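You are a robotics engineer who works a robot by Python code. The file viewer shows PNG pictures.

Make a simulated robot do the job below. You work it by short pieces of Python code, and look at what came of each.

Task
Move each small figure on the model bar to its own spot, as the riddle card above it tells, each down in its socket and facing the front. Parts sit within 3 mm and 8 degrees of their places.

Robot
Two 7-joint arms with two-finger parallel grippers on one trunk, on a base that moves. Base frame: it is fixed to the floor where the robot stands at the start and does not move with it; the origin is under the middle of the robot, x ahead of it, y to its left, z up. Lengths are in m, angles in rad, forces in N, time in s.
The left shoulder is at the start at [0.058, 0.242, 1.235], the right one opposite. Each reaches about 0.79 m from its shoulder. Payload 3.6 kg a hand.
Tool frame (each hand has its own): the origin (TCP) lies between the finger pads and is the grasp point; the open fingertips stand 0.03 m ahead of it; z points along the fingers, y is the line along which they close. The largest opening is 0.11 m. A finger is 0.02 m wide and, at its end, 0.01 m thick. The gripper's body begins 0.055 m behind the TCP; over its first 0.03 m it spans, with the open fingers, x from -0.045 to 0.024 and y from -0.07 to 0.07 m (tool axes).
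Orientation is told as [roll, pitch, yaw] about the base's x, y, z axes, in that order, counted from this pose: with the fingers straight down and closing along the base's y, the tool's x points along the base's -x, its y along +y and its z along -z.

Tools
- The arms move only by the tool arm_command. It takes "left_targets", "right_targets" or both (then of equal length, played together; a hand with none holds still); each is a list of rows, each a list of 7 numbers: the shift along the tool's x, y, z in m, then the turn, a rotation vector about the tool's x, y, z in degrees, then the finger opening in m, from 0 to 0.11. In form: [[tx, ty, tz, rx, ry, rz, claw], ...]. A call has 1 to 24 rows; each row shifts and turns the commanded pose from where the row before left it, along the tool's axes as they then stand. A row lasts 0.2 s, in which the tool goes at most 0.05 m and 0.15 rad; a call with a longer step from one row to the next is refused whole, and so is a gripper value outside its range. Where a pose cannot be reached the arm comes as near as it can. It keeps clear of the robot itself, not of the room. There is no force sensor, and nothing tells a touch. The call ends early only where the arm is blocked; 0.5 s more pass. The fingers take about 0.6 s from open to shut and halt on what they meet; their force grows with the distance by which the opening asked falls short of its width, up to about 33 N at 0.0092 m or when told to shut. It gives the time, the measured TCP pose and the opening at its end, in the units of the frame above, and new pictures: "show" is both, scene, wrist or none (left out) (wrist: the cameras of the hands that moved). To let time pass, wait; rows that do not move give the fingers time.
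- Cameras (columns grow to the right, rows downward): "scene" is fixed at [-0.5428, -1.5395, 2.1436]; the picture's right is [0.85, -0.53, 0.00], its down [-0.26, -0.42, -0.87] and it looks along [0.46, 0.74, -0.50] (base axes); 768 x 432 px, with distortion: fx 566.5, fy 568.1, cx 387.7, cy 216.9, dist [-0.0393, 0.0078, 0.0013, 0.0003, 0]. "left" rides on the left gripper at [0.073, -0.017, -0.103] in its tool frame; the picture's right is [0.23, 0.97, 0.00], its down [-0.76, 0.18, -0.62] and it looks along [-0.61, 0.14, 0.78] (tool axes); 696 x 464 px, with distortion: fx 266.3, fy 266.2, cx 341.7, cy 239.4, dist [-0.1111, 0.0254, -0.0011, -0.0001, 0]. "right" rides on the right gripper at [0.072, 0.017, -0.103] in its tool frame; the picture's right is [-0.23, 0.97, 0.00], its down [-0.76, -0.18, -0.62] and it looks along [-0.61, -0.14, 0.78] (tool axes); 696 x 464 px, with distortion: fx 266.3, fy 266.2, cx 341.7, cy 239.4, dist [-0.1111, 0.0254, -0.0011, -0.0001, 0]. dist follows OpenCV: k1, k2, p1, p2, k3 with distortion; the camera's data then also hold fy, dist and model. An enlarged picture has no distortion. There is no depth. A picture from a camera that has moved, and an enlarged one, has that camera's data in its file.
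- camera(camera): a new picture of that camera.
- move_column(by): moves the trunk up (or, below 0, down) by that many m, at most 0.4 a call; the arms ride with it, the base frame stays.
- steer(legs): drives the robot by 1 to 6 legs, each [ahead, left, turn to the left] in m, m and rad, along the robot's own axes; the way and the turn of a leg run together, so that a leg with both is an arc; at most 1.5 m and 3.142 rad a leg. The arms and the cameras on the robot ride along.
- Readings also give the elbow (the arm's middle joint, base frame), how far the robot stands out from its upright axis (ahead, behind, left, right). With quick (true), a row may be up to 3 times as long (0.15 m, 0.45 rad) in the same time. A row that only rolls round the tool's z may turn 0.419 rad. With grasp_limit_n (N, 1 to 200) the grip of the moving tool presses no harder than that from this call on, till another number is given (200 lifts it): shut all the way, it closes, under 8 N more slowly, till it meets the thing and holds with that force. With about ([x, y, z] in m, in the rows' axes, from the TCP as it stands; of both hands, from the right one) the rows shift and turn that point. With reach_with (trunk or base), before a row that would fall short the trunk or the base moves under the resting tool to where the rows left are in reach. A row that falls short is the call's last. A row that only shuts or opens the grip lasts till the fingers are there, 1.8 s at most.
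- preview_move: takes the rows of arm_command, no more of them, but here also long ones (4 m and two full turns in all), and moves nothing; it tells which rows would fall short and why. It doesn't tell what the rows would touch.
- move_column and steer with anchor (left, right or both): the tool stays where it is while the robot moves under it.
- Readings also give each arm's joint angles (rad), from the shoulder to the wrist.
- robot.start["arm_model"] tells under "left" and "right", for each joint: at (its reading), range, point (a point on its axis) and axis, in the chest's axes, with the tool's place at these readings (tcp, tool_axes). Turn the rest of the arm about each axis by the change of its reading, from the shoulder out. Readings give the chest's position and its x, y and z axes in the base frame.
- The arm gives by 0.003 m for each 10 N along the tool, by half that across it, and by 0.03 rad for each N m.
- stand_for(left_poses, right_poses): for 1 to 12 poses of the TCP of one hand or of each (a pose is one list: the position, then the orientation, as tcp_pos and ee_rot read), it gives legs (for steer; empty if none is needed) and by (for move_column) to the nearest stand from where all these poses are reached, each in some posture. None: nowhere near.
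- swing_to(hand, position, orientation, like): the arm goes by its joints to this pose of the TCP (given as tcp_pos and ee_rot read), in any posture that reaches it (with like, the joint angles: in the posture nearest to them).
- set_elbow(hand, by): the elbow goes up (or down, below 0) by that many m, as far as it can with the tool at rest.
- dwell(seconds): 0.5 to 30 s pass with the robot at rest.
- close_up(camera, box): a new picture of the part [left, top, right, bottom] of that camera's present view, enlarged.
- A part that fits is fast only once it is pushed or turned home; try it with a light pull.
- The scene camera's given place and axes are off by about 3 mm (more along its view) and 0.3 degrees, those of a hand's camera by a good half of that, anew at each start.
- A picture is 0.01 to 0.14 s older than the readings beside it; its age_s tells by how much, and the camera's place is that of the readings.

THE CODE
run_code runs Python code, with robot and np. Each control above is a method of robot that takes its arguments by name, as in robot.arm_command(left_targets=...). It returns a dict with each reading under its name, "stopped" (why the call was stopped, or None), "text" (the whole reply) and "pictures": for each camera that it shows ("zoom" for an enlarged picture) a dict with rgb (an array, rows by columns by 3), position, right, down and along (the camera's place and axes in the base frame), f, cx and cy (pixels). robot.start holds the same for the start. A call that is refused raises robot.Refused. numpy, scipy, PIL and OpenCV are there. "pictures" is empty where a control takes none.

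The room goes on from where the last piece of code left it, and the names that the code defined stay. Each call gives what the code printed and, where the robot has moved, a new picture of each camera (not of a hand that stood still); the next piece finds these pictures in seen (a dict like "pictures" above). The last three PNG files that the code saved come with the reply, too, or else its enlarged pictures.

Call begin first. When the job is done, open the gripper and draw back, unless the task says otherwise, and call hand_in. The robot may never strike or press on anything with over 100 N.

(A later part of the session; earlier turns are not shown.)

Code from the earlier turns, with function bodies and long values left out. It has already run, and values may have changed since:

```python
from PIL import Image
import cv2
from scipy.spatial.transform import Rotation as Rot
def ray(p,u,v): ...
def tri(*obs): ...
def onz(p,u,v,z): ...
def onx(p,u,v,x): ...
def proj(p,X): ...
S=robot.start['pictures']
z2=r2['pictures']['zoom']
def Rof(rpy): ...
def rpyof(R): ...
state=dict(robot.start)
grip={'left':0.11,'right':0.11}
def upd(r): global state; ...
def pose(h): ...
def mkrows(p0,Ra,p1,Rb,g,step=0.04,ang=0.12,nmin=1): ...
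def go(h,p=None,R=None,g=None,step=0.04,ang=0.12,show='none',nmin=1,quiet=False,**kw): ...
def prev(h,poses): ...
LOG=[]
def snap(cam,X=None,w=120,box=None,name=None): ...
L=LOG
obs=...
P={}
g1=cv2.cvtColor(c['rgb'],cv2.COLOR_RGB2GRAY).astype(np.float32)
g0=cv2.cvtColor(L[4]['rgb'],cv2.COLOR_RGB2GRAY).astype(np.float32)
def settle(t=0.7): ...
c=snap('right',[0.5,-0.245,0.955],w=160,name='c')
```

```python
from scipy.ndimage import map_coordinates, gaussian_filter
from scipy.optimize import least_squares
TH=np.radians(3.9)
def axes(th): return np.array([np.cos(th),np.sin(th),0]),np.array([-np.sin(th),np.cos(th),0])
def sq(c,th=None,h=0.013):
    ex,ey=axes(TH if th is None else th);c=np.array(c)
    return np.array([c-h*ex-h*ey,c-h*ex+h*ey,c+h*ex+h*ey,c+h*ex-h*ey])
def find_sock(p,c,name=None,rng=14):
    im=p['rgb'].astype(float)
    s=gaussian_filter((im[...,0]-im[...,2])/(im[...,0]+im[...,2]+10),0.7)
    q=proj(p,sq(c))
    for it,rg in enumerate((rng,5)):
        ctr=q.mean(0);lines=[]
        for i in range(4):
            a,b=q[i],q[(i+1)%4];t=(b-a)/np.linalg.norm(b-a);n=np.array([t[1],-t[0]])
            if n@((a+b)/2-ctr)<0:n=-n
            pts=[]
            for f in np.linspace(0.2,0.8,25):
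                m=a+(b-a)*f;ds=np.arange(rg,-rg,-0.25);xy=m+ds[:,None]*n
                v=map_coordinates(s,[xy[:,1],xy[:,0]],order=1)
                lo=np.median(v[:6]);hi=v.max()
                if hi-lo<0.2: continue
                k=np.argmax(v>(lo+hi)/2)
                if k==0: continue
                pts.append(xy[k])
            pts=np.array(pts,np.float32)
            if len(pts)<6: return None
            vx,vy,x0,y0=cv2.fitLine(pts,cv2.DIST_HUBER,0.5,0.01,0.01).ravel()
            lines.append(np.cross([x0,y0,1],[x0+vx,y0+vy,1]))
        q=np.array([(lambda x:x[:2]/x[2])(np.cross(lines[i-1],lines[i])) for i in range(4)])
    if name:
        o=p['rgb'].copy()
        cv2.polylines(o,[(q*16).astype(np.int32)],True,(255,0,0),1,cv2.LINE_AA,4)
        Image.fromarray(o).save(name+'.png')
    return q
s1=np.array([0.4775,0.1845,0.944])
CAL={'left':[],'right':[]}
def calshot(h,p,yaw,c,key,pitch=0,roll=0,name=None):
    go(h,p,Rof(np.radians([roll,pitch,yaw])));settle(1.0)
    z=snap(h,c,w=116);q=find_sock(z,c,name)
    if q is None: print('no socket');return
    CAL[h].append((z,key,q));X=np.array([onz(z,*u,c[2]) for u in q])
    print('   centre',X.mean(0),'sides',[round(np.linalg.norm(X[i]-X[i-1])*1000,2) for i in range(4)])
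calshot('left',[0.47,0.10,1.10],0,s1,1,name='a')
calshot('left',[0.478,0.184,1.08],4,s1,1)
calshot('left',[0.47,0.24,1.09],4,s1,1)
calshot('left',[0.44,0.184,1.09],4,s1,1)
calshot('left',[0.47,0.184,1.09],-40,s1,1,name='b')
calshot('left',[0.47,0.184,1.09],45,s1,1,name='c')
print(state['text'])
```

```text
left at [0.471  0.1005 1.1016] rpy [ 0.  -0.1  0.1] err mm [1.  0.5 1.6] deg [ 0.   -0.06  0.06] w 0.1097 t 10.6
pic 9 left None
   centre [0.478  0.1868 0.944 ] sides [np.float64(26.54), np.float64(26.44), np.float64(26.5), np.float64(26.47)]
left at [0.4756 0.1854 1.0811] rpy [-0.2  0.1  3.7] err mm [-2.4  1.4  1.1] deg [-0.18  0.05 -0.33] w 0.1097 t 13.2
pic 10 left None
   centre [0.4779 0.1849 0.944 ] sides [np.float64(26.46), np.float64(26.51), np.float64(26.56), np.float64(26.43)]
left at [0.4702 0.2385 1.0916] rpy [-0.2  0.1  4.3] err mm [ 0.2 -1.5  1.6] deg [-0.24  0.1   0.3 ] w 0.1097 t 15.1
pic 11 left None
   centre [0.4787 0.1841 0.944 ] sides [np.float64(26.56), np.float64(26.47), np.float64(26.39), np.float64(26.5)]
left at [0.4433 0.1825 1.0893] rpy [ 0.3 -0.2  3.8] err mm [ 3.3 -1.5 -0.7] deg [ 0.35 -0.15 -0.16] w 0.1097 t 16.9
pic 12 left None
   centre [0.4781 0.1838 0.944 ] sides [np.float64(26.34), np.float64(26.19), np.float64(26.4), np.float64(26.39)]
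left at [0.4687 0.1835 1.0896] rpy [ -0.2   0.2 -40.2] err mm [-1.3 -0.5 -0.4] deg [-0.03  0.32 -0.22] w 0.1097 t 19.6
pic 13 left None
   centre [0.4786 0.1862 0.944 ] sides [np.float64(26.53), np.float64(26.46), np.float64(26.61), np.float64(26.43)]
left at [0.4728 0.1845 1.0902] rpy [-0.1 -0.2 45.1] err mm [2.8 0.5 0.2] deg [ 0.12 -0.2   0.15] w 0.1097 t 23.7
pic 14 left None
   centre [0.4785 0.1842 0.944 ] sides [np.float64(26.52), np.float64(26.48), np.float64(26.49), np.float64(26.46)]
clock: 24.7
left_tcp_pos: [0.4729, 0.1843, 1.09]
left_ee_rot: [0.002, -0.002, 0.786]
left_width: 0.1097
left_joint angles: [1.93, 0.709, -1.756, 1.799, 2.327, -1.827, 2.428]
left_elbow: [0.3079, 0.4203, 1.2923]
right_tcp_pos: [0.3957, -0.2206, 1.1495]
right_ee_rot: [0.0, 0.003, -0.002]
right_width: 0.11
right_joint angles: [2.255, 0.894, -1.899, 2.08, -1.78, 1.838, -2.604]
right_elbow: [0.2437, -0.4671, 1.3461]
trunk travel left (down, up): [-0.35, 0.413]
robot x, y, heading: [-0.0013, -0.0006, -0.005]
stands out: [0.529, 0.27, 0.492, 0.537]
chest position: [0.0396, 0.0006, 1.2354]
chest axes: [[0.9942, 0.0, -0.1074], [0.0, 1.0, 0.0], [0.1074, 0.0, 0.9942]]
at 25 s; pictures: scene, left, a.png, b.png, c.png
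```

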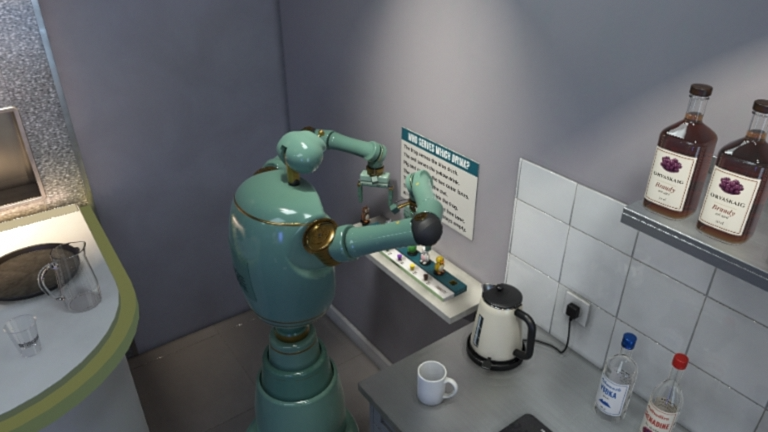

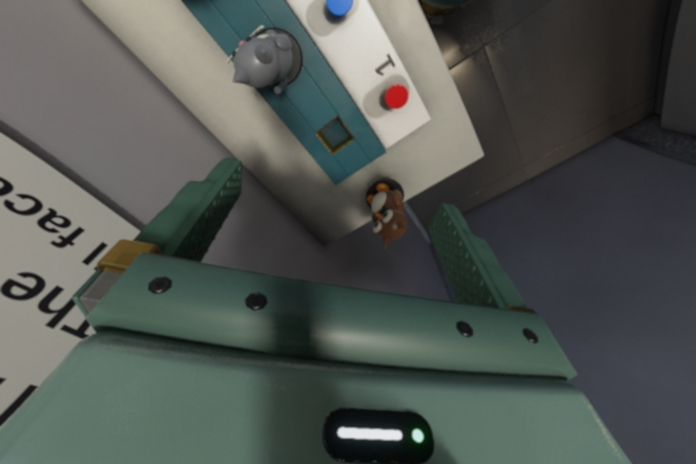

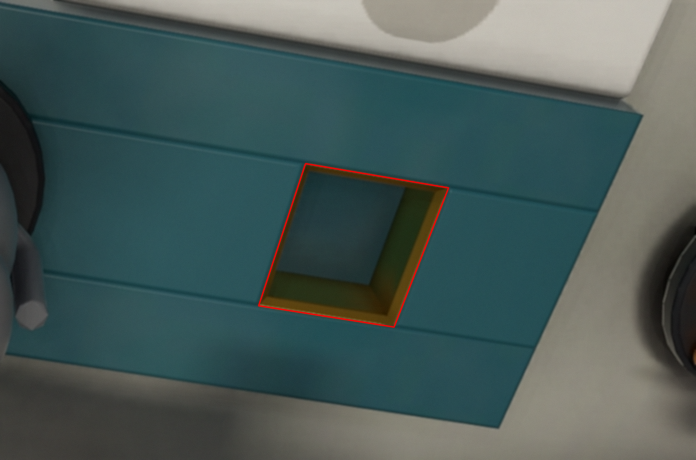

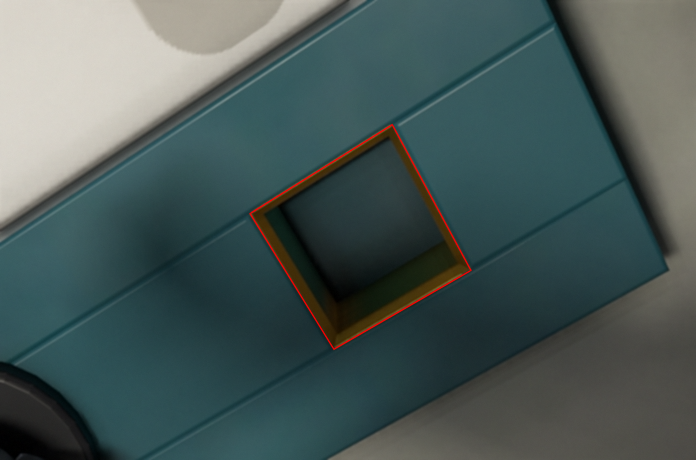

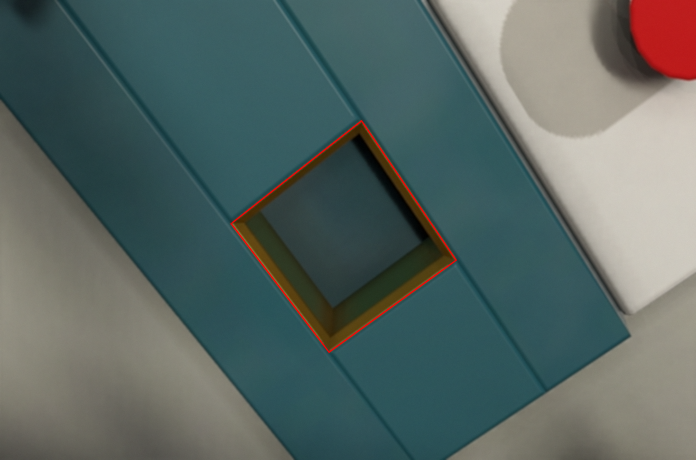

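```python
CMD={h:pose(h) for h in ('left','right')}
HIST={'left':[],'right':[]}
def go(h,p=None,R=None,g=None,step=0.04,ang=0.12,show='none',nmin=1,quiet=False,wait=0.0,**kw):
    p0,Ra=CMD[h]
    p=p0 if p is None else np.array(p,float)
    R=Ra if R is None else R
    if g is not None: grip[h]=g
    rows=mkrows(p0,Ra,p,R,grip[h],step,ang,nmin)
    bad=False
    for i in range(0,len(rows),24):
        r=upd(robot.arm_command(**{h+'_targets':rows[i:i+24]},show=show,**kw))
        if r.get('stopped') or 'out of reach' in r['text'] or 'short by' in r['text']:
            print(r['text']);bad=True;break
    if wait: settle(wait)
    CMD[h]=pose(h) if bad else (p,R)
    p2,R2=pose(h)
    HIST[h].append((p2-p,np.degrees(Rot.from_matrix(R2@R.T).as_rotvec())))
    if not quiet: print(h,'at',p2,'rpy',np.degrees(state[h+'_ee_rot']).round(1),'err mm',((p2-p)*1000).round(1),'deg',HIST[h][-1][1].round(2),'w',state[h+'_width'],'t',state['clock'])
    if bad: raise RuntimeError('move fell short')
    return r
def calshot(h,p,yaw,c,key,pitch=0,roll=0,name=None):
    go(h,p,Rof(np.radians([roll,pitch,yaw])),wait=1.0)
    z=snap(h,c,w=116);q=find_sock(z,c,name)
    if q is None: print('no socket');return
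    CAL[h].append((z,key,q));X=np.array([onz(z,*u,c[2]) for u in q])
    print('   centre',X.mean(0),'sides',[round(float(np.linalg.norm(X[i]-X[i-1]))*1000,2) for i in range(4)])
calshot('left',[0.47,0.184,1.09],4,s1,1,pitch=-20)
calshot('left',[0.47,0.184,1.09],4,s1,1,roll=20)
calshot('left',[0.47,0.184,1.09],4,s1,1,roll=-20)
calshot('left',[0.47,0.184,1.16],4,s1,1)
calshot('left',[0.476,0.184,1.045],4,s1,1)
calshot('left',[0.476,0.184,1.09],-86,s1,1)
```

```text
left at [0.4682 0.1836 1.0896] rpy [ -0.2 -19.9   4.1] err mm [-1.8 -0.4 -0.4] deg [-0.17  0.11  0.07] w 0.1097 t 27.5
pic 15 left None
   centre [0.4774 0.1845 0.944 ] sides [26.49, 26.38, 26.45, 26.45]
left at [0.4668 0.1835 1.0898] rpy [19.9  0.3  3.8] err mm [-3.2 -0.5 -0.2] deg [-0.08  0.28 -0.16] w 0.1097 t 30.5
pic 16 left None
   centre [0.4774 0.1852 0.944 ] sides [26.53, 26.32, 26.45, 26.4]
left at [0.468  0.1849 1.0891] rpy [-20.1   0.2   3.8] err mm [-2.   0.9 -0.9] deg [-0.13  0.22 -0.22] w 0.1097 t 33.1
pic 17 left None
   centre [0.4764 0.1858 0.944 ] sides [26.34, 26.39, 26.36, 26.34]
left at [0.4694 0.1835 1.1586] rpy [ 0.  -0.2  3.8] err mm [-0.6 -0.5 -1.4] deg [ 0.01 -0.17 -0.16] w 0.1097 t 35.9
pic 18 left None
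   centre [0.4783 0.1841 0.944 ] sides [26.36, 26.23, 26.41, 26.25]
left at [0.4724 0.1837 1.043 ] rpy [-0.1  0.   3.8] err mm [-3.6 -0.3 -2. ] deg [-0.11 -0.01 -0.22] w 0.1097 t 38.5
pic 19 left None
   centre [0.4785 0.1856 0.944 ] sides [26.52, 26.56, 26.62, 26.52]
left at [0.4745 0.1841 1.0901] rpy [ -0.1   0.1 -85.9] err mm [-1.5  0.1  0.1] deg [0.05 0.12 0.11] w 0.1097 t 42.7
pic 20 left None
   centre [0.4778 0.1848 0.944 ] sides [26.3, 26.33, 26.45, 26.33]
at 43 s; pictures: scene, left, 083_zoom.png, 087_zoom.png, 091_zoom.png
```

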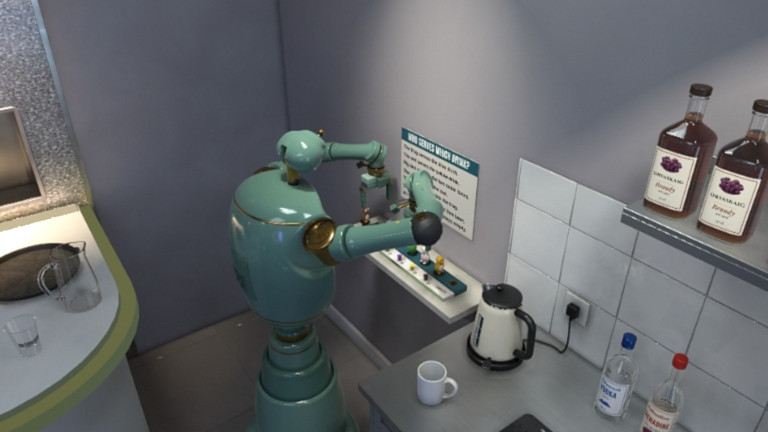

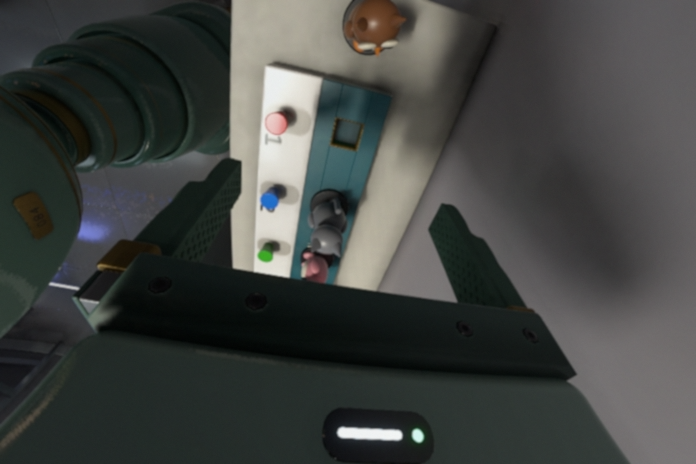

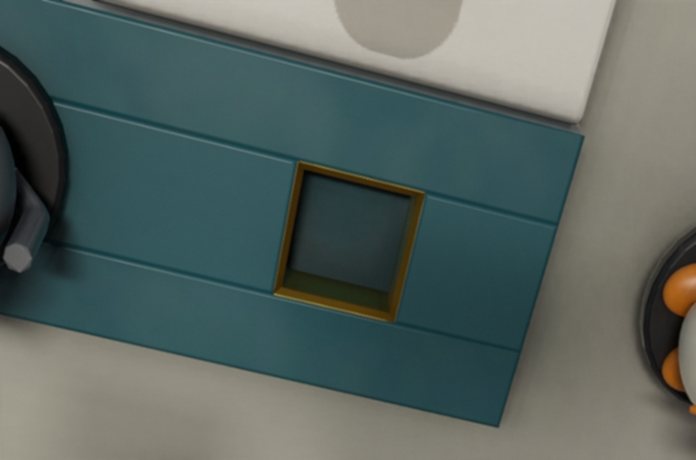

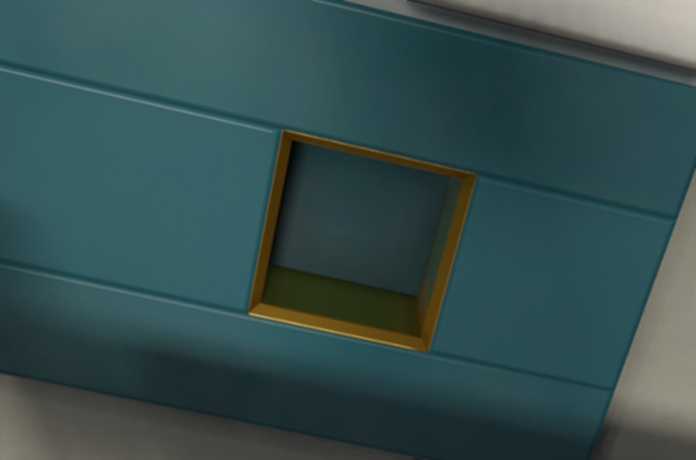

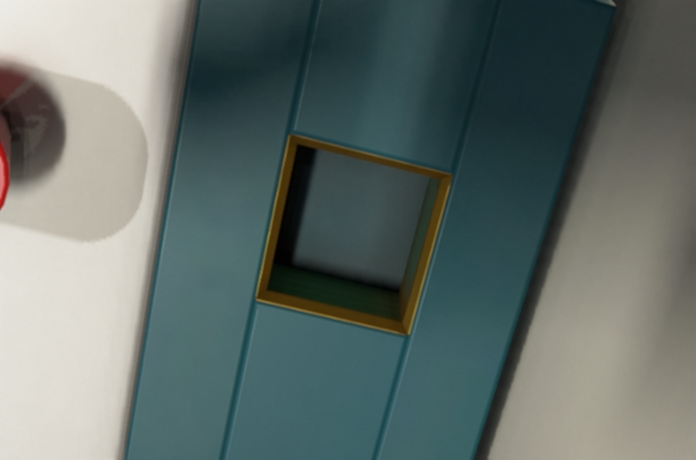

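```python
off=np.mean([e for e,_ in HIST['left']],0);print(off)
CMD['left']=(CMD['left'][0]+off,CMD['left'][1])
CORR={'left':np.zeros(6),'right':np.zeros(6)}
def corr(p,x=None):
    if p.get('cam','scene')=='scene' or p.get('corrected'): return p
    x=CORR[p['cam']] if x is None else x
    R=p['R'];q=dict(p);dR=R@Rot.from_rotvec(x[3:]).as_matrix()@R.T
    q['position']=p['position']+R@x[:3]
    for k in('right','down','along'): q[k]=dR@p[k]
    q['corrected']=True
    return q
def calib(h,c0):
    def res(x):
        r=[]
        for z,key,q in CAL[h]:
            p=corr(z,x[:6]);d=(proj(p,sq(x[6:9],x[9],x[10]))-q)*np.linalg.norm(p['position']-x[6:9])/p['f']*1000
            m=d.mean(0);r+=list(m/0.5)+list((d-m).ravel()/0.08)
        return np.r_[r,x[:3]/0.002,x[3:6]/0.004]
    s=least_squares(res,np.r_[np.zeros(6),c0,TH,0.0132],x_scale=0.001)
    x=s.x;sd=np.sqrt(np.diag(np.linalg.inv(s.jac.T@s.jac)))
    print('cam off mm',x[:3]*1000,'deg',np.degrees(x[3:6]),'sock',x[6:9],'th',np.degrees(x[9]),'size',x[10]*2,'\nsd',sd*1000)
    for z,key,q in CAL[h]:
        p=corr(z,x[:6]);print(z['id'],((np.array([onz(p,*u,x[8]) for u in q]).mean(0)-x[6:9])*1000).round(2)[:2],end='; ')
    print()
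    return x
xl=calib('left',s1);CORR['left']=xl[:6]
go('left',[0.44,0.24,1.12],Rof([0,0,TH]))
sw=np.array([0.510,-0.283,0.944])
calshot('right',[0.48,-0.283,1.10],4,sw,7,name='a')
calshot('right',[0.50,-0.22,1.10],4,sw,7)
calshot('right',[0.50,-0.283,1.06],4,sw,7)
calshot('right',[0.49,-0.283,1.10],-40,sw,7)
calshot('right',[0.50,-0.283,1.10],-86,sw,7,name='b')
```

```text
[-0.0021 -0.0001 -0.0008]
cam off mm [-1.9174  0.2006  2.9559] deg [-0.0377  0.0837  0.2507] sock [0.4781 0.1847 0.9454] th 3.7538353608578894 size 0.025963970475750095 
sd [0.5446 0.4882 0.6565 1.8274 1.8197 2.2204 0.2418 0.2057 0.7467 2.3698
 0.0462]
9 [0.56 0.45]; 10 [0.13 0.03]; 11 [0.62 0.21]; 12 [-0.31 -1.25]; 13 [0.47 1.04]; 14 [ 0.74 -0.42]; 15 [-0.04 -0.12]; 16 [-0.75  0.7 ]; 17 [-1.22  0.49]; 18 [ 0.66 -0.71]; 19 [0.4  0.56]; 20 [-0.56 -0.24]; 
left at [0.4406 0.241  1.1213] rpy [-0.2 -0.2  3.8] err mm [0.6 1.  1.3] deg [-0.22 -0.19 -0.12] w 0.1097 t 45.9
right at [ 0.4826 -0.2858  1.1024] rpy [-0.2 -0.2  4.2] err mm [ 2.6 -2.8  2.4] deg [-0.22 -0.19  0.24] w 0.11 t 48.1
pic 21 right None
no socket
right at [ 0.5022 -0.2225  1.1009] rpy [-0.1  0.   4.3] err mm [ 2.2 -2.5  0.9] deg [-0.11 -0.01  0.3 ] w 0.11 t 50.0
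pic 22 right None
   centre [ 0.5121 -0.2832  0.944 ] sides [26.14, 25.95, 26.07, 26.08]
right at [ 0.502  -0.2887  1.061 ] rpy [-0.2  0.   4.2] err mm [ 2.  -5.7  1. ] deg [-0.17 -0.01  0.24] w 0.11 t 51.8
pic 23 right None
no socket
right at [ 0.4939 -0.2849  1.1018] rpy [ -0.2  -0.2 -39.6] err mm [ 3.9 -1.9  1.8] deg [-0.28 -0.07  0.41] w 0.11 t 54.5
pic 24 right None
   centre [ 0.5115 -0.283   0.944 ] sides [26.1, 26.03, 26.11, 26.03]
right at [ 0.5004 -0.2859  1.1016] rpy [  0.2  -0.2 -85.7] err mm [ 0.4 -2.9  1.6] deg [-0.22 -0.19  0.34] w 0.11 t 57.3
pic 25 right None
   centre [ 0.5102 -0.2832  0.944 ] sides [26.12, 26.05, 26.14, 26.16]
at 57 s; pictures: scene, right, left, b.png
```

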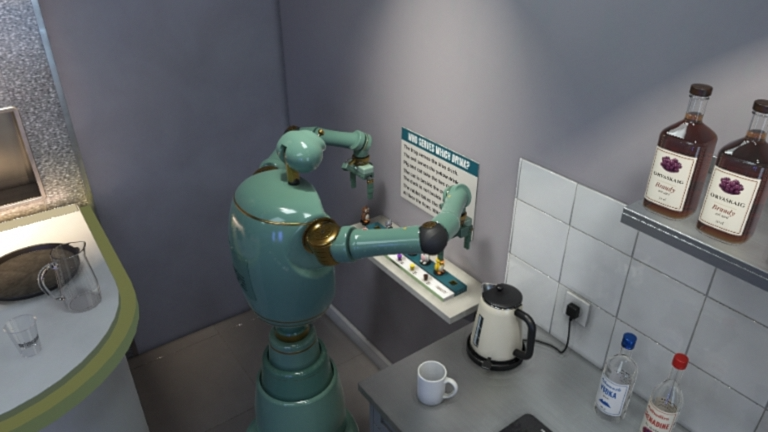

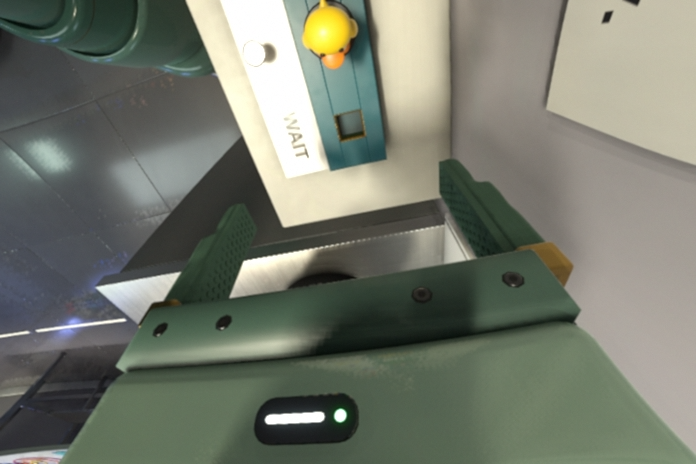

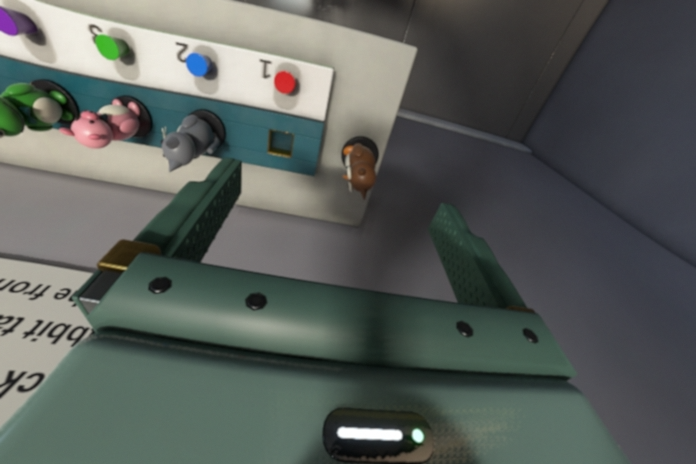

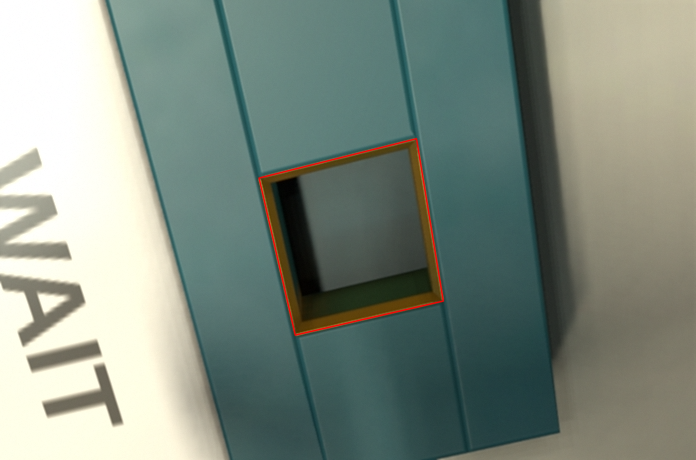

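```python
off=np.mean([e for e,_ in HIST['right']],0);print(off)
CMD['right']=(CMD['right'][0]+off,CMD['right'][1]);HIST['right']=[]
Image.fromarray(LOG[23]['rgb']).save('a.png')
calshot('right',[0.49,-0.27,1.10],4,sw,7,pitch=-20)
calshot('right',[0.49,-0.27,1.10],4,sw,7,roll=20)
calshot('right',[0.49,-0.24,1.11],4,sw,7,roll=-20)
calshot('right',[0.49,-0.25,1.16],4,sw,7)
xr=calib('right',sw)
```

```text
[ 0.0022 -0.0032  0.0015]
right at [ 0.4904 -0.2697  1.0994] rpy [ -0.2 -19.9   4.4] err mm [ 0.4  0.3 -0.6] deg [-0.17  0.05  0.3 ] w 0.11 t 62.1
pic 26 right None
no socket
clock: 63.5
left_tcp_pos: [0.4401, 0.2412, 1.121]
left_ee_rot: [0.0, -0.002, 0.062]
left_width: 0.1097
left_joint angles: [1.932, 0.915, -1.658, 1.932, 2.41, -1.984, 1.733]
left_elbow: [0.2628, 0.4719, 1.2898]
right_tcp_pos: [0.4897, -0.2698, 1.1004]
right_ee_rot: [0.299, -0.053, 0.062]
right_width: 0.11
right_joint angles: [2.056, 0.981, -1.95, 1.717, -1.593, 1.513, -3.009]
right_elbow: [0.243, -0.486, 1.3015]
right hand out of reach, approached as far as the arm can: row 5 (row 5: joint 7 at its end (1 is at the shoulder); short by 0.0 m and 0.07 rad)
right joints allow a turn about the tool's z of: [5.934, 0.0]
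trunk travel left (down, up): [-0.35, 0.413]
robot x, y, heading: [-0.0013, -0.0006, -0.005]
stands out: [0.534, 0.27, 0.538, 0.559]
chest position: [0.0382, 0.0, 1.2403]
chest axes: [[0.9945, 0.0, -0.1043], [0.0, 1.0, -0.0001], [0.1043, 0.0001, 0.9945]]
right at [ 0.4899 -0.27    1.1002] rpy [17.1 -3.2  3.7] err mm [-0.1  0.   0.2] deg [-2.71 -3.34 -0.36] w 0.11 t 64.5
Traceback (most recent call last):
  File "code14", line 6, in <module>
    calshot('right',[0.49,-0.27,1.10],4,sw,7,roll=20)
    ~~~~~~~^^^^^^^^^^^^^^^^^^^^^^^^^^^^^^^^^^^^^^^^^^
  File "code12", line 23, in calshot
    go(h,p,Rof(np.radians([roll,pitch,yaw])),wait=1.0)
    ~~^^^^^^^^^^^^^^^^^^^^^^^^^^^^^^^^^^^^^^^^^^^^^^^^
  File "code12", line 20, in go
    if bad: raise RuntimeError('move fell short')
            ^^^^^^^^^^^^^^^^^^^^^^^^^^^^^^^^^^^^^
RuntimeError: move fell short
at 65 s; pictures: scene, right, a.png
```

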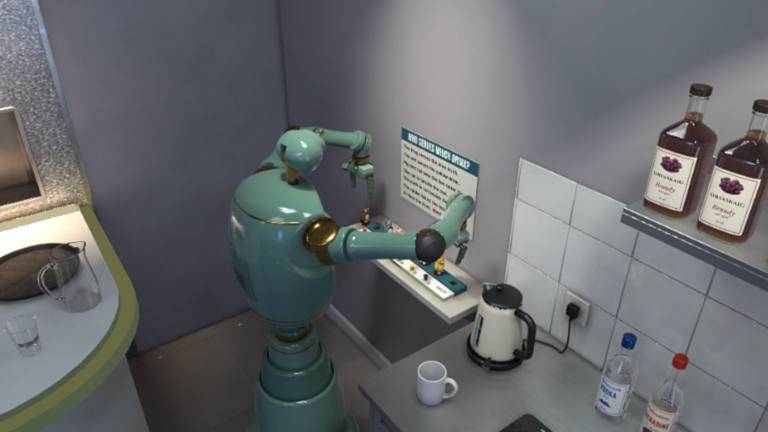

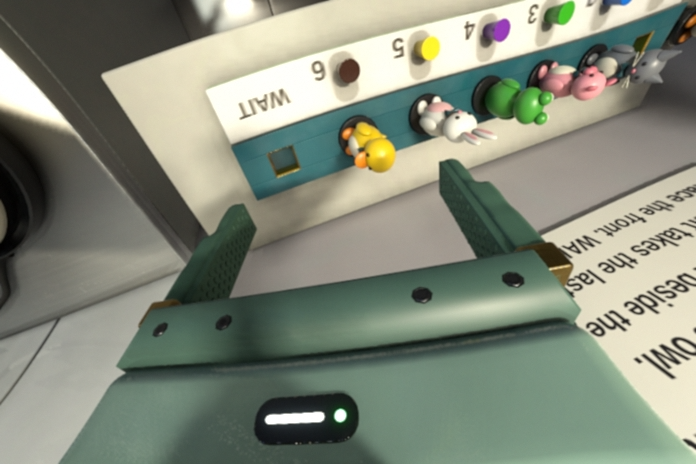

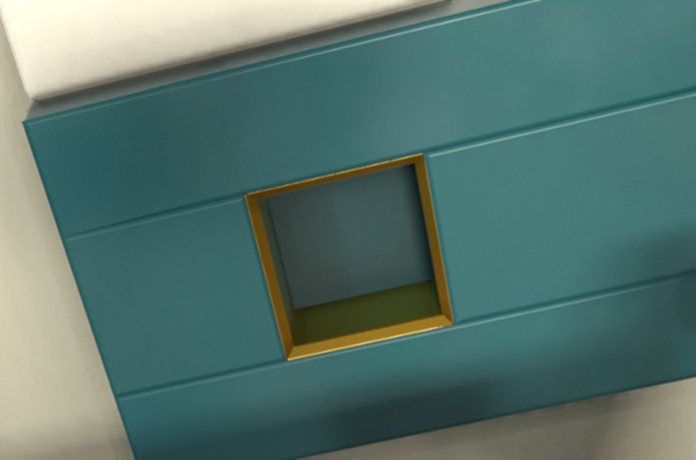

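```python
AM=robot.start['arm_model']
def fk(h,q,st=None,full=False):
    st=state if st is None else st
    m=AM[h];R=np.eye(3);t=np.zeros(3);pts=[]
    for i in range(7):
        a=np.array(m['axis'][i]);p=np.array(m['point'][i]);pts.append(R@p+t)
        Ri=Rot.from_rotvec(a/np.linalg.norm(a)*(q[i]-m['at'][i])).as_matrix()
        t=t+R@(p-Ri@p);R=R@Ri
    C=np.array(st['chest axes']).T;c=np.array(st['chest position'])
    P_=C@(R@np.array(m['tcp'])+t)+c;Rt=C@R@np.array(m['tool_axes']).T
    if full: return P_,Rt,np.array([C@p+c for p in pts])
    return P_,Rt
for h in('left','right'):
    p,R,pts=fk(h,state[h+'_joint angles'],full=True);print(p,pose(h)[0],np.degrees(rpyof(R)),pts[3],state[h+'_elbow'])
def ik(h,p,R,q0,w=0.02):
    lo,hi=np.array(AM[h]['range']).T
    def f(q):
        a,B=fk(h,q);return np.r_[(a-p)*10,Rot.from_matrix(B@R.T).as_rotvec()*2,(q-q0)[:3]*w]
    s=least_squares(f,np.clip(q0,lo+1e-3,hi-1e-3),bounds=(lo,hi));return s.x,np.linalg.norm(s.fun[:6])
ex,ey=axes(np.radians(4.0))
SK={i:np.array([0.4781,0.1847,0.945])-ey*0.0781*(i-1) for i in range(1,8)}
print(SK)
qr=np.array([2.086,0.815,-1.609,1.927,2.653,-2.121,1.862])
for lane in(2,4,6):
    for yaw in(4,49,94):
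        q,e=ik('right',SK[lane]+[0,0,0.04],Rof([0,0,np.radians(yaw)]),qr-[0.3,0,0,0,0.4,-0.2,0]);print('R',lane,yaw,q.round(2),round(e,4))
for lane in(1,2,4,5):
    for yaw in(-86,4,94):
        q,e=ik('left',SK[lane]+[0,0,0.04],Rof([0,0,np.radians(yaw)]),qr-[0.3,0,0,0,0.4,-0.2,0]);print('L',lane,yaw,q.round(2),round(e,4))
print('table edge',onz(S['scene'],135,305,1.0),onz(S['scene'],90,205,1.0),onz(S['scene'],130,360,0.0))
```

```text
[0.4409 0.2411 1.1213] [0.4402 0.241  1.121 ] [-0.0829 -0.1784  3.5897] [0.2649 0.4706 1.2904] [0.2628, 0.4719, 1.2898]
[ 0.49   -0.2699  1.1009] [ 0.4899 -0.27    1.1002] [16.9884 -3.0422  3.5404] [ 0.2436 -0.4862  1.3013] [0.243, -0.486, 1.3015]
{1: array([0.4781, 0.1847, 0.945 ]), 2: array([0.4835, 0.1068, 0.945 ]), 3: array([0.489 , 0.0289, 0.945 ]), 4: array([ 0.4944, -0.049 ,  0.945 ]), 5: array([ 0.4999, -0.1269,  0.945 ]), 6: array([ 0.5053, -0.2048,  0.945 ]), 7: array([ 0.5108, -0.2828,  0.945 ])}
R 2 4 [ 1.59 -0.2  -1.67  1.    2.08 -1.75  1.68] 0.0002
R 2 49 [ 1.59 -0.2  -1.67  1.    2.08 -1.75  0.9 ] 0.0002
R 2 94 [ 1.59 -0.2  -1.67  1.    2.08 -1.75  0.11] 0.0002
R 4 4 [ 1.61  0.29 -1.69  1.49  2.05 -1.72  1.66] 0.0001
R 4 49 [ 1.61  0.29 -1.69  1.49  2.05 -1.72  0.87] 0.0001
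R 4 94 [ 1.61  0.29 -1.69  1.49  2.05 -1.72  0.09] 0.0001
R 6 4 [ 1.63  0.69 -1.71  1.63  2.04 -1.69  1.39] 0.0
R 6 49 [ 1.63  0.69 -1.71  1.63  2.04 -1.69  0.61] 0.0
R 6 94 [ 1.63  0.69 -1.71  1.63  2.04 -1.69 -0.18] 0.0
L 1 -86 [ 1.63  0.7  -1.71  1.75  2.02 -1.69  0.08] 0.0
L 1 4 [ 1.63  0.69 -1.71  1.75  2.02 -1.69  1.65] 0.0
L 1 94 [ 2.03  0.55 -2.27  1.75  2.15 -1.21  3.  ] 0.0007
L 2 -86 [ 1.62  0.48 -1.7   1.65  2.03 -1.71  0.2 ] 0.0001
L 2 4 [ 1.62  0.47 -1.7   1.65  2.03 -1.71  1.77] 0.0001
L 2 94 [ 2.08  0.26 -2.36  1.64  2.3  -1.07  3.  ] 0.0006
L 4 -86 [ 1.6  -0.01 -1.67  1.2   2.07 -1.74  0.25] 0.0002
L 4 4 [ 1.6  -0.01 -1.67  1.2   2.07 -1.74  1.82] 0.0002
L 4 94 [ 2.   -0.21 -2.35  1.2   2.61 -1.16  3.  ] 0.0006
L 5 -86 [ 1.57 -0.33 -1.66  0.76  2.09 -1.76  0.13] 0.0004
L 5 4 [ 1.57 -0.33 -1.66  0.76  2.09 -1.76  1.7 ] 0.0004
L 5 94 [ 1.86 -0.4  -2.28  0.82  2.68 -1.35  3.  ] 0.0718
table edge [-0.485  0.096  1.   ] [-0.5204  0.9013  1.    ] [-0.5482  1.0555  0.    ]
at 65 s; pictures: none, as the robot has not moved
```

```python
def handpts(h):
    s=1 if h=='right' else -1
    return np.array([[0,0.07,0.03],[0,-0.07,0.03],[-0.045,0.07,-0.06],[-0.045,-0.07,-0.06],[0.024,0.07,-0.06],[0.024,-0.07,-0.06],[0.105,s*0.02,-0.11],[0,0,-0.2]])
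def walld(P_): return 0.10-(P_-SK[1])@ex
def sweep(h,qa,qb,n=10):
    for t in np.linspace(0,1,n+1):
        q=qa+(qb-qa)*t;p,R,pts=fk(h,q,full=True);H=p+handpts(h)@R.T
        print(round(t,2),p.round(3),'z axis',R[:,2].round(2),'x',H[:,0].min().round(3),H[:,0].max().round(3),'y',H[:,1].min().round(3),H[:,1].max().round(3),'zmin',H[:,2].min().round(3),'wall',walld(H).min().round(3),'elbow',pts[3].round(2))
qa,e=ik('right',np.array([0.35,-0.25,1.2]),Rof([0,0,np.radians(-10)]),np.array([2.3,1.0,-1.83,2.25,-1.75,1.9,-2.5]));print(qa,e)
qb,e=ik('right',np.array([0.35,-0.25,1.2]),Rof([0,0,np.radians(10)]),np.array([2.1,1.0,-1.7,2.25,2.6,-2.1,1.6]));print(qb,e)
sweep('right',qa,qb)
```

```text
[ 2.3449  1.0397 -1.7957  2.1818 -1.7896  2.0628 -2.5342] 1.056777815787838e-05
[ 2.1949  1.0502 -1.6199  2.1824  2.7786 -2.1747  1.7526] 1.6838899839155483e-05
0.0 [ 0.35 -0.25  1.2 ] z axis [ 0.  0. -1.] x 0.25 0.406 y -0.327 -0.177 zmin 1.17 wall 0.198 elbow [ 0.2  -0.5   1.35]
0.1 [ 0.332 -0.178  1.215] z axis [-0.1   0.38 -0.92] x 0.255 0.407 y -0.276 -0.106 zmin 1.166 wall 0.195 elbow [ 0.21 -0.5   1.34]
0.2 [ 0.319 -0.111  1.264] z axis [-0.16  0.73 -0.66] x 0.261 0.41 y -0.257 -0.052 zmin 1.216 wall 0.191 elbow [ 0.21 -0.5   1.34]
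0.3 [ 0.33  -0.069  1.334] z axis [-0.1   0.95 -0.3 ] x 0.258 0.412 y -0.259 -0.031 zmin 1.302 wall 0.188 elbow [ 0.21 -0.5   1.34]
0.4 [ 0.374 -0.061  1.395] z axis [0.13 0.99 0.02] x 0.284 0.439 y -0.259 -0.024 zmin 1.321 wall 0.155 elbow [ 0.21 -0.5   1.34]
0.5 [ 0.435 -0.082  1.416] z axis [0.45 0.88 0.14] x 0.345 0.478 y -0.258 -0.052 zmin 1.327 wall 0.119 elbow [ 0.21 -0.5   1.34]
0.6 [ 0.487 -0.117  1.388] z axis [ 0.72  0.69 -0.01] x 0.343 0.524 y -0.262 -0.082 zmin 1.315 wall 0.075 elbow [ 0.21 -0.5   1.33]
0.7 [ 0.501 -0.155  1.325] z axis [ 0.8   0.5  -0.34] x 0.342 0.567 y -0.27 -0.102 zmin 1.273 wall 0.037 elbow [ 0.21 -0.5   1.33]
0.8 [ 0.471 -0.188  1.257] z axis [ 0.64  0.32 -0.7 ] x 0.338 0.532 y -0.276 -0.124 zmin 1.224 wall 0.076 elbow [ 0.21 -0.5   1.33]
0.9 [ 0.412 -0.219  1.213] z axis [ 0.33  0.16 -0.93] x 0.277 0.457 y -0.302 -0.149 zmin 1.183 wall 0.153 elbow [ 0.21 -0.5   1.33]
1.0 [ 0.35 -0.25  1.2 ] z axis [-0.  0. -1.] x 0.243 0.406 y -0.323 -0.173 zmin 1.17 wall 0.206 elbow [ 0.21 -0.5   1.33]
at 65 s; pictures: none, as the robot has not moved
```

```python
go('right',[0.46,-0.26,1.17],Rof([0,0,np.radians(-15)]))
go('right',[0.32,-0.19,1.22],Rof([0,0,np.radians(-15)]),wait=0.5)
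qa=np.array(state['right_joint angles']);print(qa)
qb,e=ik('right',np.array([0.32,-0.19,1.22]),Rof([0,0,np.radians(20)]),np.r_[qa[:4],2.7,-2.1,1.6],w=0.5);print(qb,e)
sweep('right',qa,qb)
```

```text
right at [ 0.4607 -0.2576  1.1698] rpy [ -0.1  -0.3 -15.2] err mm [ 0.7  2.4 -0.2] deg [-0.13 -0.26 -0.18] w 0.11 t 65.9
right at [ 0.3217 -0.1846  1.218 ] rpy [ -0.3   0.1 -15.1] err mm [ 1.7  5.4 -2. ] deg [-0.32  0.14 -0.13] w 0.11 t 68.0
[ 2.464  0.846 -1.803  2.217 -1.562  1.92  -2.19 ]
[ 2.4678  0.8645 -1.8022  2.2222  2.824  -1.9272  1.5754] 0.002344878424207588
0.0 [ 0.321 -0.186  1.219] z axis [-0.   -0.01 -1.  ] x 0.225 0.383 y -0.265 -0.111 zmin 1.188 wall 0.217 elbow [ 0.22 -0.46  1.39]
0.1 [ 0.288 -0.121  1.233] z axis [-0.17  0.33 -0.93] x 0.228 0.372 y -0.22 -0.053 zmin 1.191 wall 0.226 elbow [ 0.22 -0.46  1.39]
0.2 [ 0.266 -0.061  1.276] z axis [-0.29  0.66 -0.7 ] x 0.201 0.363 y -0.192 -0.002 zmin 1.242 wall 0.234 elbow [ 0.22 -0.46  1.39]
0.3 [ 0.272 -0.017  1.337] z axis [-0.25  0.89 -0.38] x 0.197 0.356 y -0.195 0.025 zmin 1.309 wall 0.238 elbow [ 0.22 -0.46  1.39]
0.4 [0.312 0.002 1.39 ] z axis [-0.05  0.99 -0.1 ] x 0.232 0.397 y -0.197 0.034 zmin 1.318 wall 0.201 elbow [ 0.22 -0.46  1.39]
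0.5 [ 0.371 -0.004  1.41 ] z axis [0.27 0.96 0.01] x 0.293 0.444 y -0.197 0.03 zmin 1.33 wall 0.156 elbow [ 0.22 -0.46  1.39]
0.6 [ 0.425 -0.03   1.39 ] z axis [ 0.55  0.83 -0.1 ] x 0.315 0.462 y -0.196 0.0 zmin 1.32 wall 0.13 elbow [ 0.22 -0.46  1.39]
0.7 [ 0.448 -0.068  1.337] z axis [ 0.67  0.63 -0.38] x 0.314 0.517 y -0.203 -0.024 zmin 1.281 wall 0.08 elbow [ 0.22 -0.46  1.39]
0.8 [ 0.431 -0.109  1.277] z axis [ 0.58  0.42 -0.7 ] x 0.314 0.5 y -0.212 -0.053 zmin 1.239 wall 0.101 elbow [ 0.22 -0.46  1.39]
0.9 [ 0.381 -0.151  1.234] z axis [ 0.32  0.2  -0.93] x 0.254 0.435 y -0.233 -0.081 zmin 1.206 wall 0.17 elbow [ 0.22 -0.46  1.39]
1.0 [ 0.32 -0.19  1.22] z axis [-0. -0. -1.] x 0.215 0.386 y -0.264 -0.109 zmin 1.19 wall 0.221 elbow [ 0.22 -0.46  1.39]
at 68 s; pictures: scene, right
```

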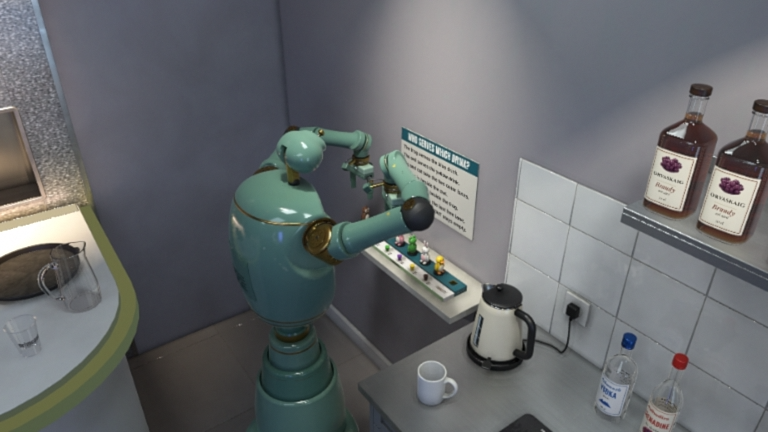

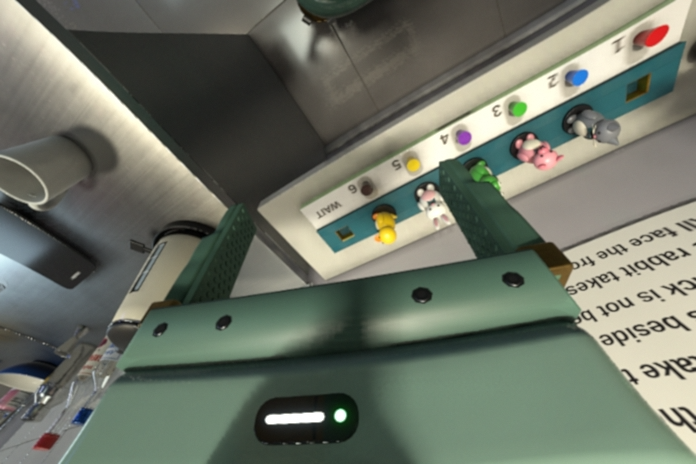

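```python
def swingq(h,q):
    p,R=fk(h,q)
    r=upd(robot.swing_to(hand=h,position=list(map(float,p)),orientation=list(map(float,rpyof(R))),like=list(map(float,q))))
    CMD[h]=(p,R)
    qn=np.array(state[h+'_joint angles']);print('q',qn,'dq',(qn-q).round(2),pose(h)[0],state['clock'])
    if r.get('stopped') or np.abs(qn-q).max()>0.5: print(r['text']);raise RuntimeError('swing differs')
for t in (0.3,0.62,0.8,1.0):
    swingq('right',qa+(qb-qa)*t)
print(state['text'])
```

```text
q [ 2.405  0.859 -1.723  2.218 -0.33   0.775 -0.97 ] dq [-0.06  0.01  0.08 -0.   -0.08  0.01  0.09] [ 0.2717 -0.0172  1.3376] 69.9
q [ 2.443  0.864 -1.777  2.224  1.175 -0.482  0.131] dq [-0.02  0.01  0.03  0.    0.02 -0.02 -0.01] [ 0.4316 -0.0385  1.3779] 72.0
q [ 2.442  0.869 -1.784  2.229  1.937 -1.168  0.833] dq [-0.03  0.01  0.02  0.01 -0.01 -0.01  0.01] [ 0.4303 -0.1095  1.2741] 73.5
q [ 2.473  0.869 -1.805  2.225  2.822 -1.923  1.569] dq [ 0.01  0.   -0.    0.   -0.    0.   -0.01] [ 0.3204 -0.1903  1.2212] 75.1
clock: 75.1
left_tcp_pos: [0.4409, 0.2413, 1.1222]
left_ee_rot: [-0.002, -0.005, 0.063]
left_width: 0.1097
left_joint angles: [1.941, 0.915, -1.656, 1.934, 2.419, -1.99, 1.737]
left_elbow: [0.2653, 0.4689, 1.2879]
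right_tcp_pos: [0.3204, -0.1903, 1.2212]
right_ee_rot: [0.002, -0.005, 0.351]
right_width: 0.11
right_joint angles: [2.473, 0.869, -1.805, 2.225, 2.822, -1.923, 1.569]
right_elbow: [0.2182, -0.4629, 1.3886]
trunk travel left (down, up): [-0.35, 0.413]
robot x, y, heading: [-0.0013, -0.0006, -0.005]
stands out: [0.495, 0.27, 0.537, 0.529]
chest position: [0.0393, 0.0, 1.237]
chest axes: [[0.9943, 0.0, -0.1062], [0.0, 1.0, 0.0], [0.1062, 0.0, 0.9943]]
at 75 s; pictures: scene, right
```

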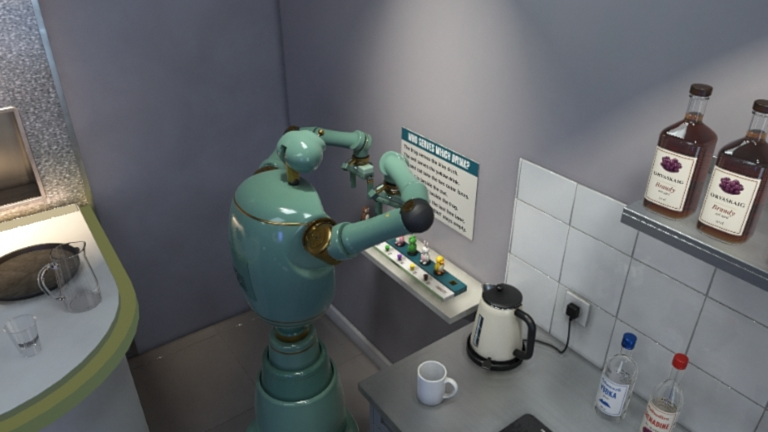

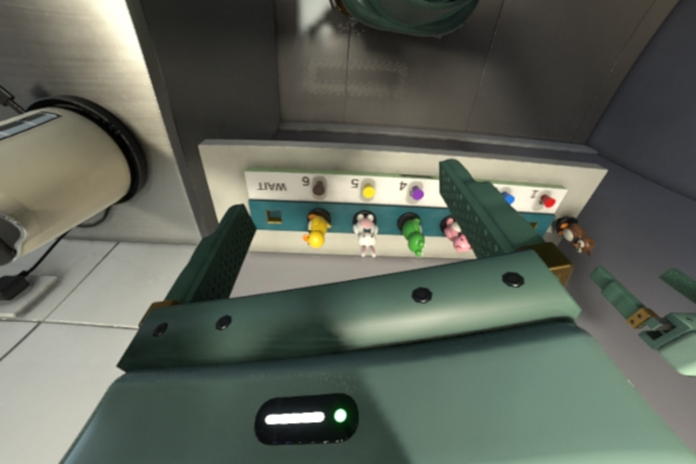

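```python
def calshot(h,p,yaw,c,key,pitch=0,roll=0,name=None):
    go(h,p,Rof(np.radians([roll,pitch,yaw])),wait=1.0)
    z=snap(h,c,w=116);q=find_sock(corr(z),c,name,rng=26)
    if q is None: print('no socket');return
    CAL[h].append((z,key,q));X=np.array([onz(corr(z),*u,c[2]) for u in q])
    print('   centre',X.mean(0),'sides',[round(float(np.linalg.norm(X[i]-X[i-1]))*1000,2) for i in range(4)])
CALold=CAL['right'];CAL['right']=[];HIST['right']=[]
sw=np.array([0.511,-0.283,0.945])
go('right',[0.44,-0.22,1.18],Rof([0,0,np.radians(20)]))
calshot('right',[0.48,-0.283,1.11],4,sw,7)
calshot('right',[0.50,-0.22,1.11],4,sw,7)
calshot('right',[0.505,-0.283,1.05],4,sw,7,name='a')
calshot('right',[0.49,-0.283,1.10],4,sw,7,pitch=-20)
calshot('right',[0.49,-0.283,1.10],4,sw,7,roll=15)
calshot('right',[0.49,-0.283,1.10],49,sw,7)
calshot('right',[0.50,-0.27,1.10],94,sw,7,name='b')
xr=calib('right',sw)
print(state['text'])
```

```text
right at [ 0.4378 -0.2189  1.1787] rpy [-0.1  0.2 20.2] err mm [-2.2  1.1 -1.3] deg [-0.11  0.14  0.23] w 0.11 t 76.5
right at [ 0.4783 -0.2809  1.1111] rpy [-0.2  0.1  4.1] err mm [-1.7  2.1  1.1] deg [-0.24  0.1   0.13] w 0.11 t 78.6
pic 27 right None
   centre [ 0.5113 -0.2826  0.945 ] sides [26.11, 25.91, 26.01, 25.89]
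right at [ 0.4976 -0.2208  1.1106] rpy [-0.2  0.1  4.1] err mm [-2.4 -0.8  0.6] deg [-0.24  0.1   0.13] w 0.11 t 80.4
pic 28 right None
   centre [ 0.512  -0.2844  0.945 ] sides [25.95, 25.86, 26.05, 25.9]
right at [ 0.5025 -0.2831  1.0513] rpy [-0.2  0.1  4.1] err mm [-2.5 -0.1  1.3] deg [-0.24  0.1   0.13] w 0.11 t 82.5
pic 29 right None
   centre [ 0.5118 -0.2836  0.945 ] sides [26.12, 26.02, 25.99, 26.0]
right at [ 0.4903 -0.2843  1.1003] rpy [ -0.1 -19.8   4. ] err mm [ 0.3 -1.3  0.3] deg [-0.07  0.17 -0.01] w 0.11 t 84.6
pic 30 right None
   centre [ 0.5128 -0.2837  0.945 ] sides [26.19, 26.01, 26.06, 26.11]
right at [ 0.4905 -0.2827  1.0985] rpy [14.8 -0.1  3.9] err mm [ 0.5  0.3 -1.5] deg [-0.15 -0.13 -0.1 ] w 0.11 t 86.8
pic 31 right None
   centre [ 0.5119 -0.2845  0.945 ] sides [25.92, 25.84, 25.86, 25.92]
right at [ 0.4896 -0.2848  1.0994] rpy [ 0.   0.2 49. ] err mm [-0.4 -1.8 -0.6] deg [-0.13  0.11  0.05] w 0.11 t 89.6
pic 32 right None
   centre [ 0.5124 -0.2824  0.945 ] sides [25.92, 25.9, 25.93, 25.93]
right at [ 0.5008 -0.2705  1.1009] rpy [ 0.1  0.  93.9] err mm [ 0.8 -0.5  0.9] deg [-0.01  0.11 -0.09] w 0.11 t 92.5
pic 33 right None
   centre [ 0.5117 -0.2812  0.945 ] sides [25.96, 25.94, 25.91, 25.95]
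cam off mm [0.0009 1.5985 0.4261] deg [0.054  0.0846 0.1253] sock [ 0.5103 -0.2823  0.9473] th 4.0185891097430435 size 0.025666257195164775 
sd [0.7367 0.6599 0.9764 2.395  2.4196 3.1226 0.3007 0.271  1.1681 3.3267
 0.0749]
27 [-0.7   1.01]; 28 [ 0.11 -0.15]; 29 [-0.    0.14]; 30 [0.6  0.06]; 31 [ 0.07 -1.1 ]; 32 [ 0.03 -0.09]; 33 [-0.08 -0.08]; 
clock: 92.5
left_tcp_pos: [0.4409, 0.2408, 1.121]
left_ee_rot: [-0.003, -0.004, 0.065]
left_width: 0.1097
left_joint angles: [1.929, 0.913, -1.658, 1.932, 2.407, -1.981, 1.731]
left_elbow: [0.2636, 0.4729, 1.2901]
right_tcp_pos: [0.5008, -0.2705, 1.1009]
right_ee_rot: [0.002, 0.0, 1.639]
right_width: 0.11
right_joint angles: [1.789, 0.857, -1.569, 1.663, 2.334, -2.033, -0.148]
right_elbow: [0.2799, -0.4582, 1.2664]
trunk travel left (down, up): [-0.354, 0.409]
robot x, y, heading: [-0.0013, -0.0006, -0.005]
stands out: [0.572, 0.27, 0.537, 0.524]
chest position: [0.0381, -0.0002, 1.2412]
chest axes: [[0.9946, 0.0, -0.1036], [0.0, 1.0, 0.0], [0.1036, 0.0, 0.9946]]
at 92 s; pictures: scene, right, a.png, b.png
```

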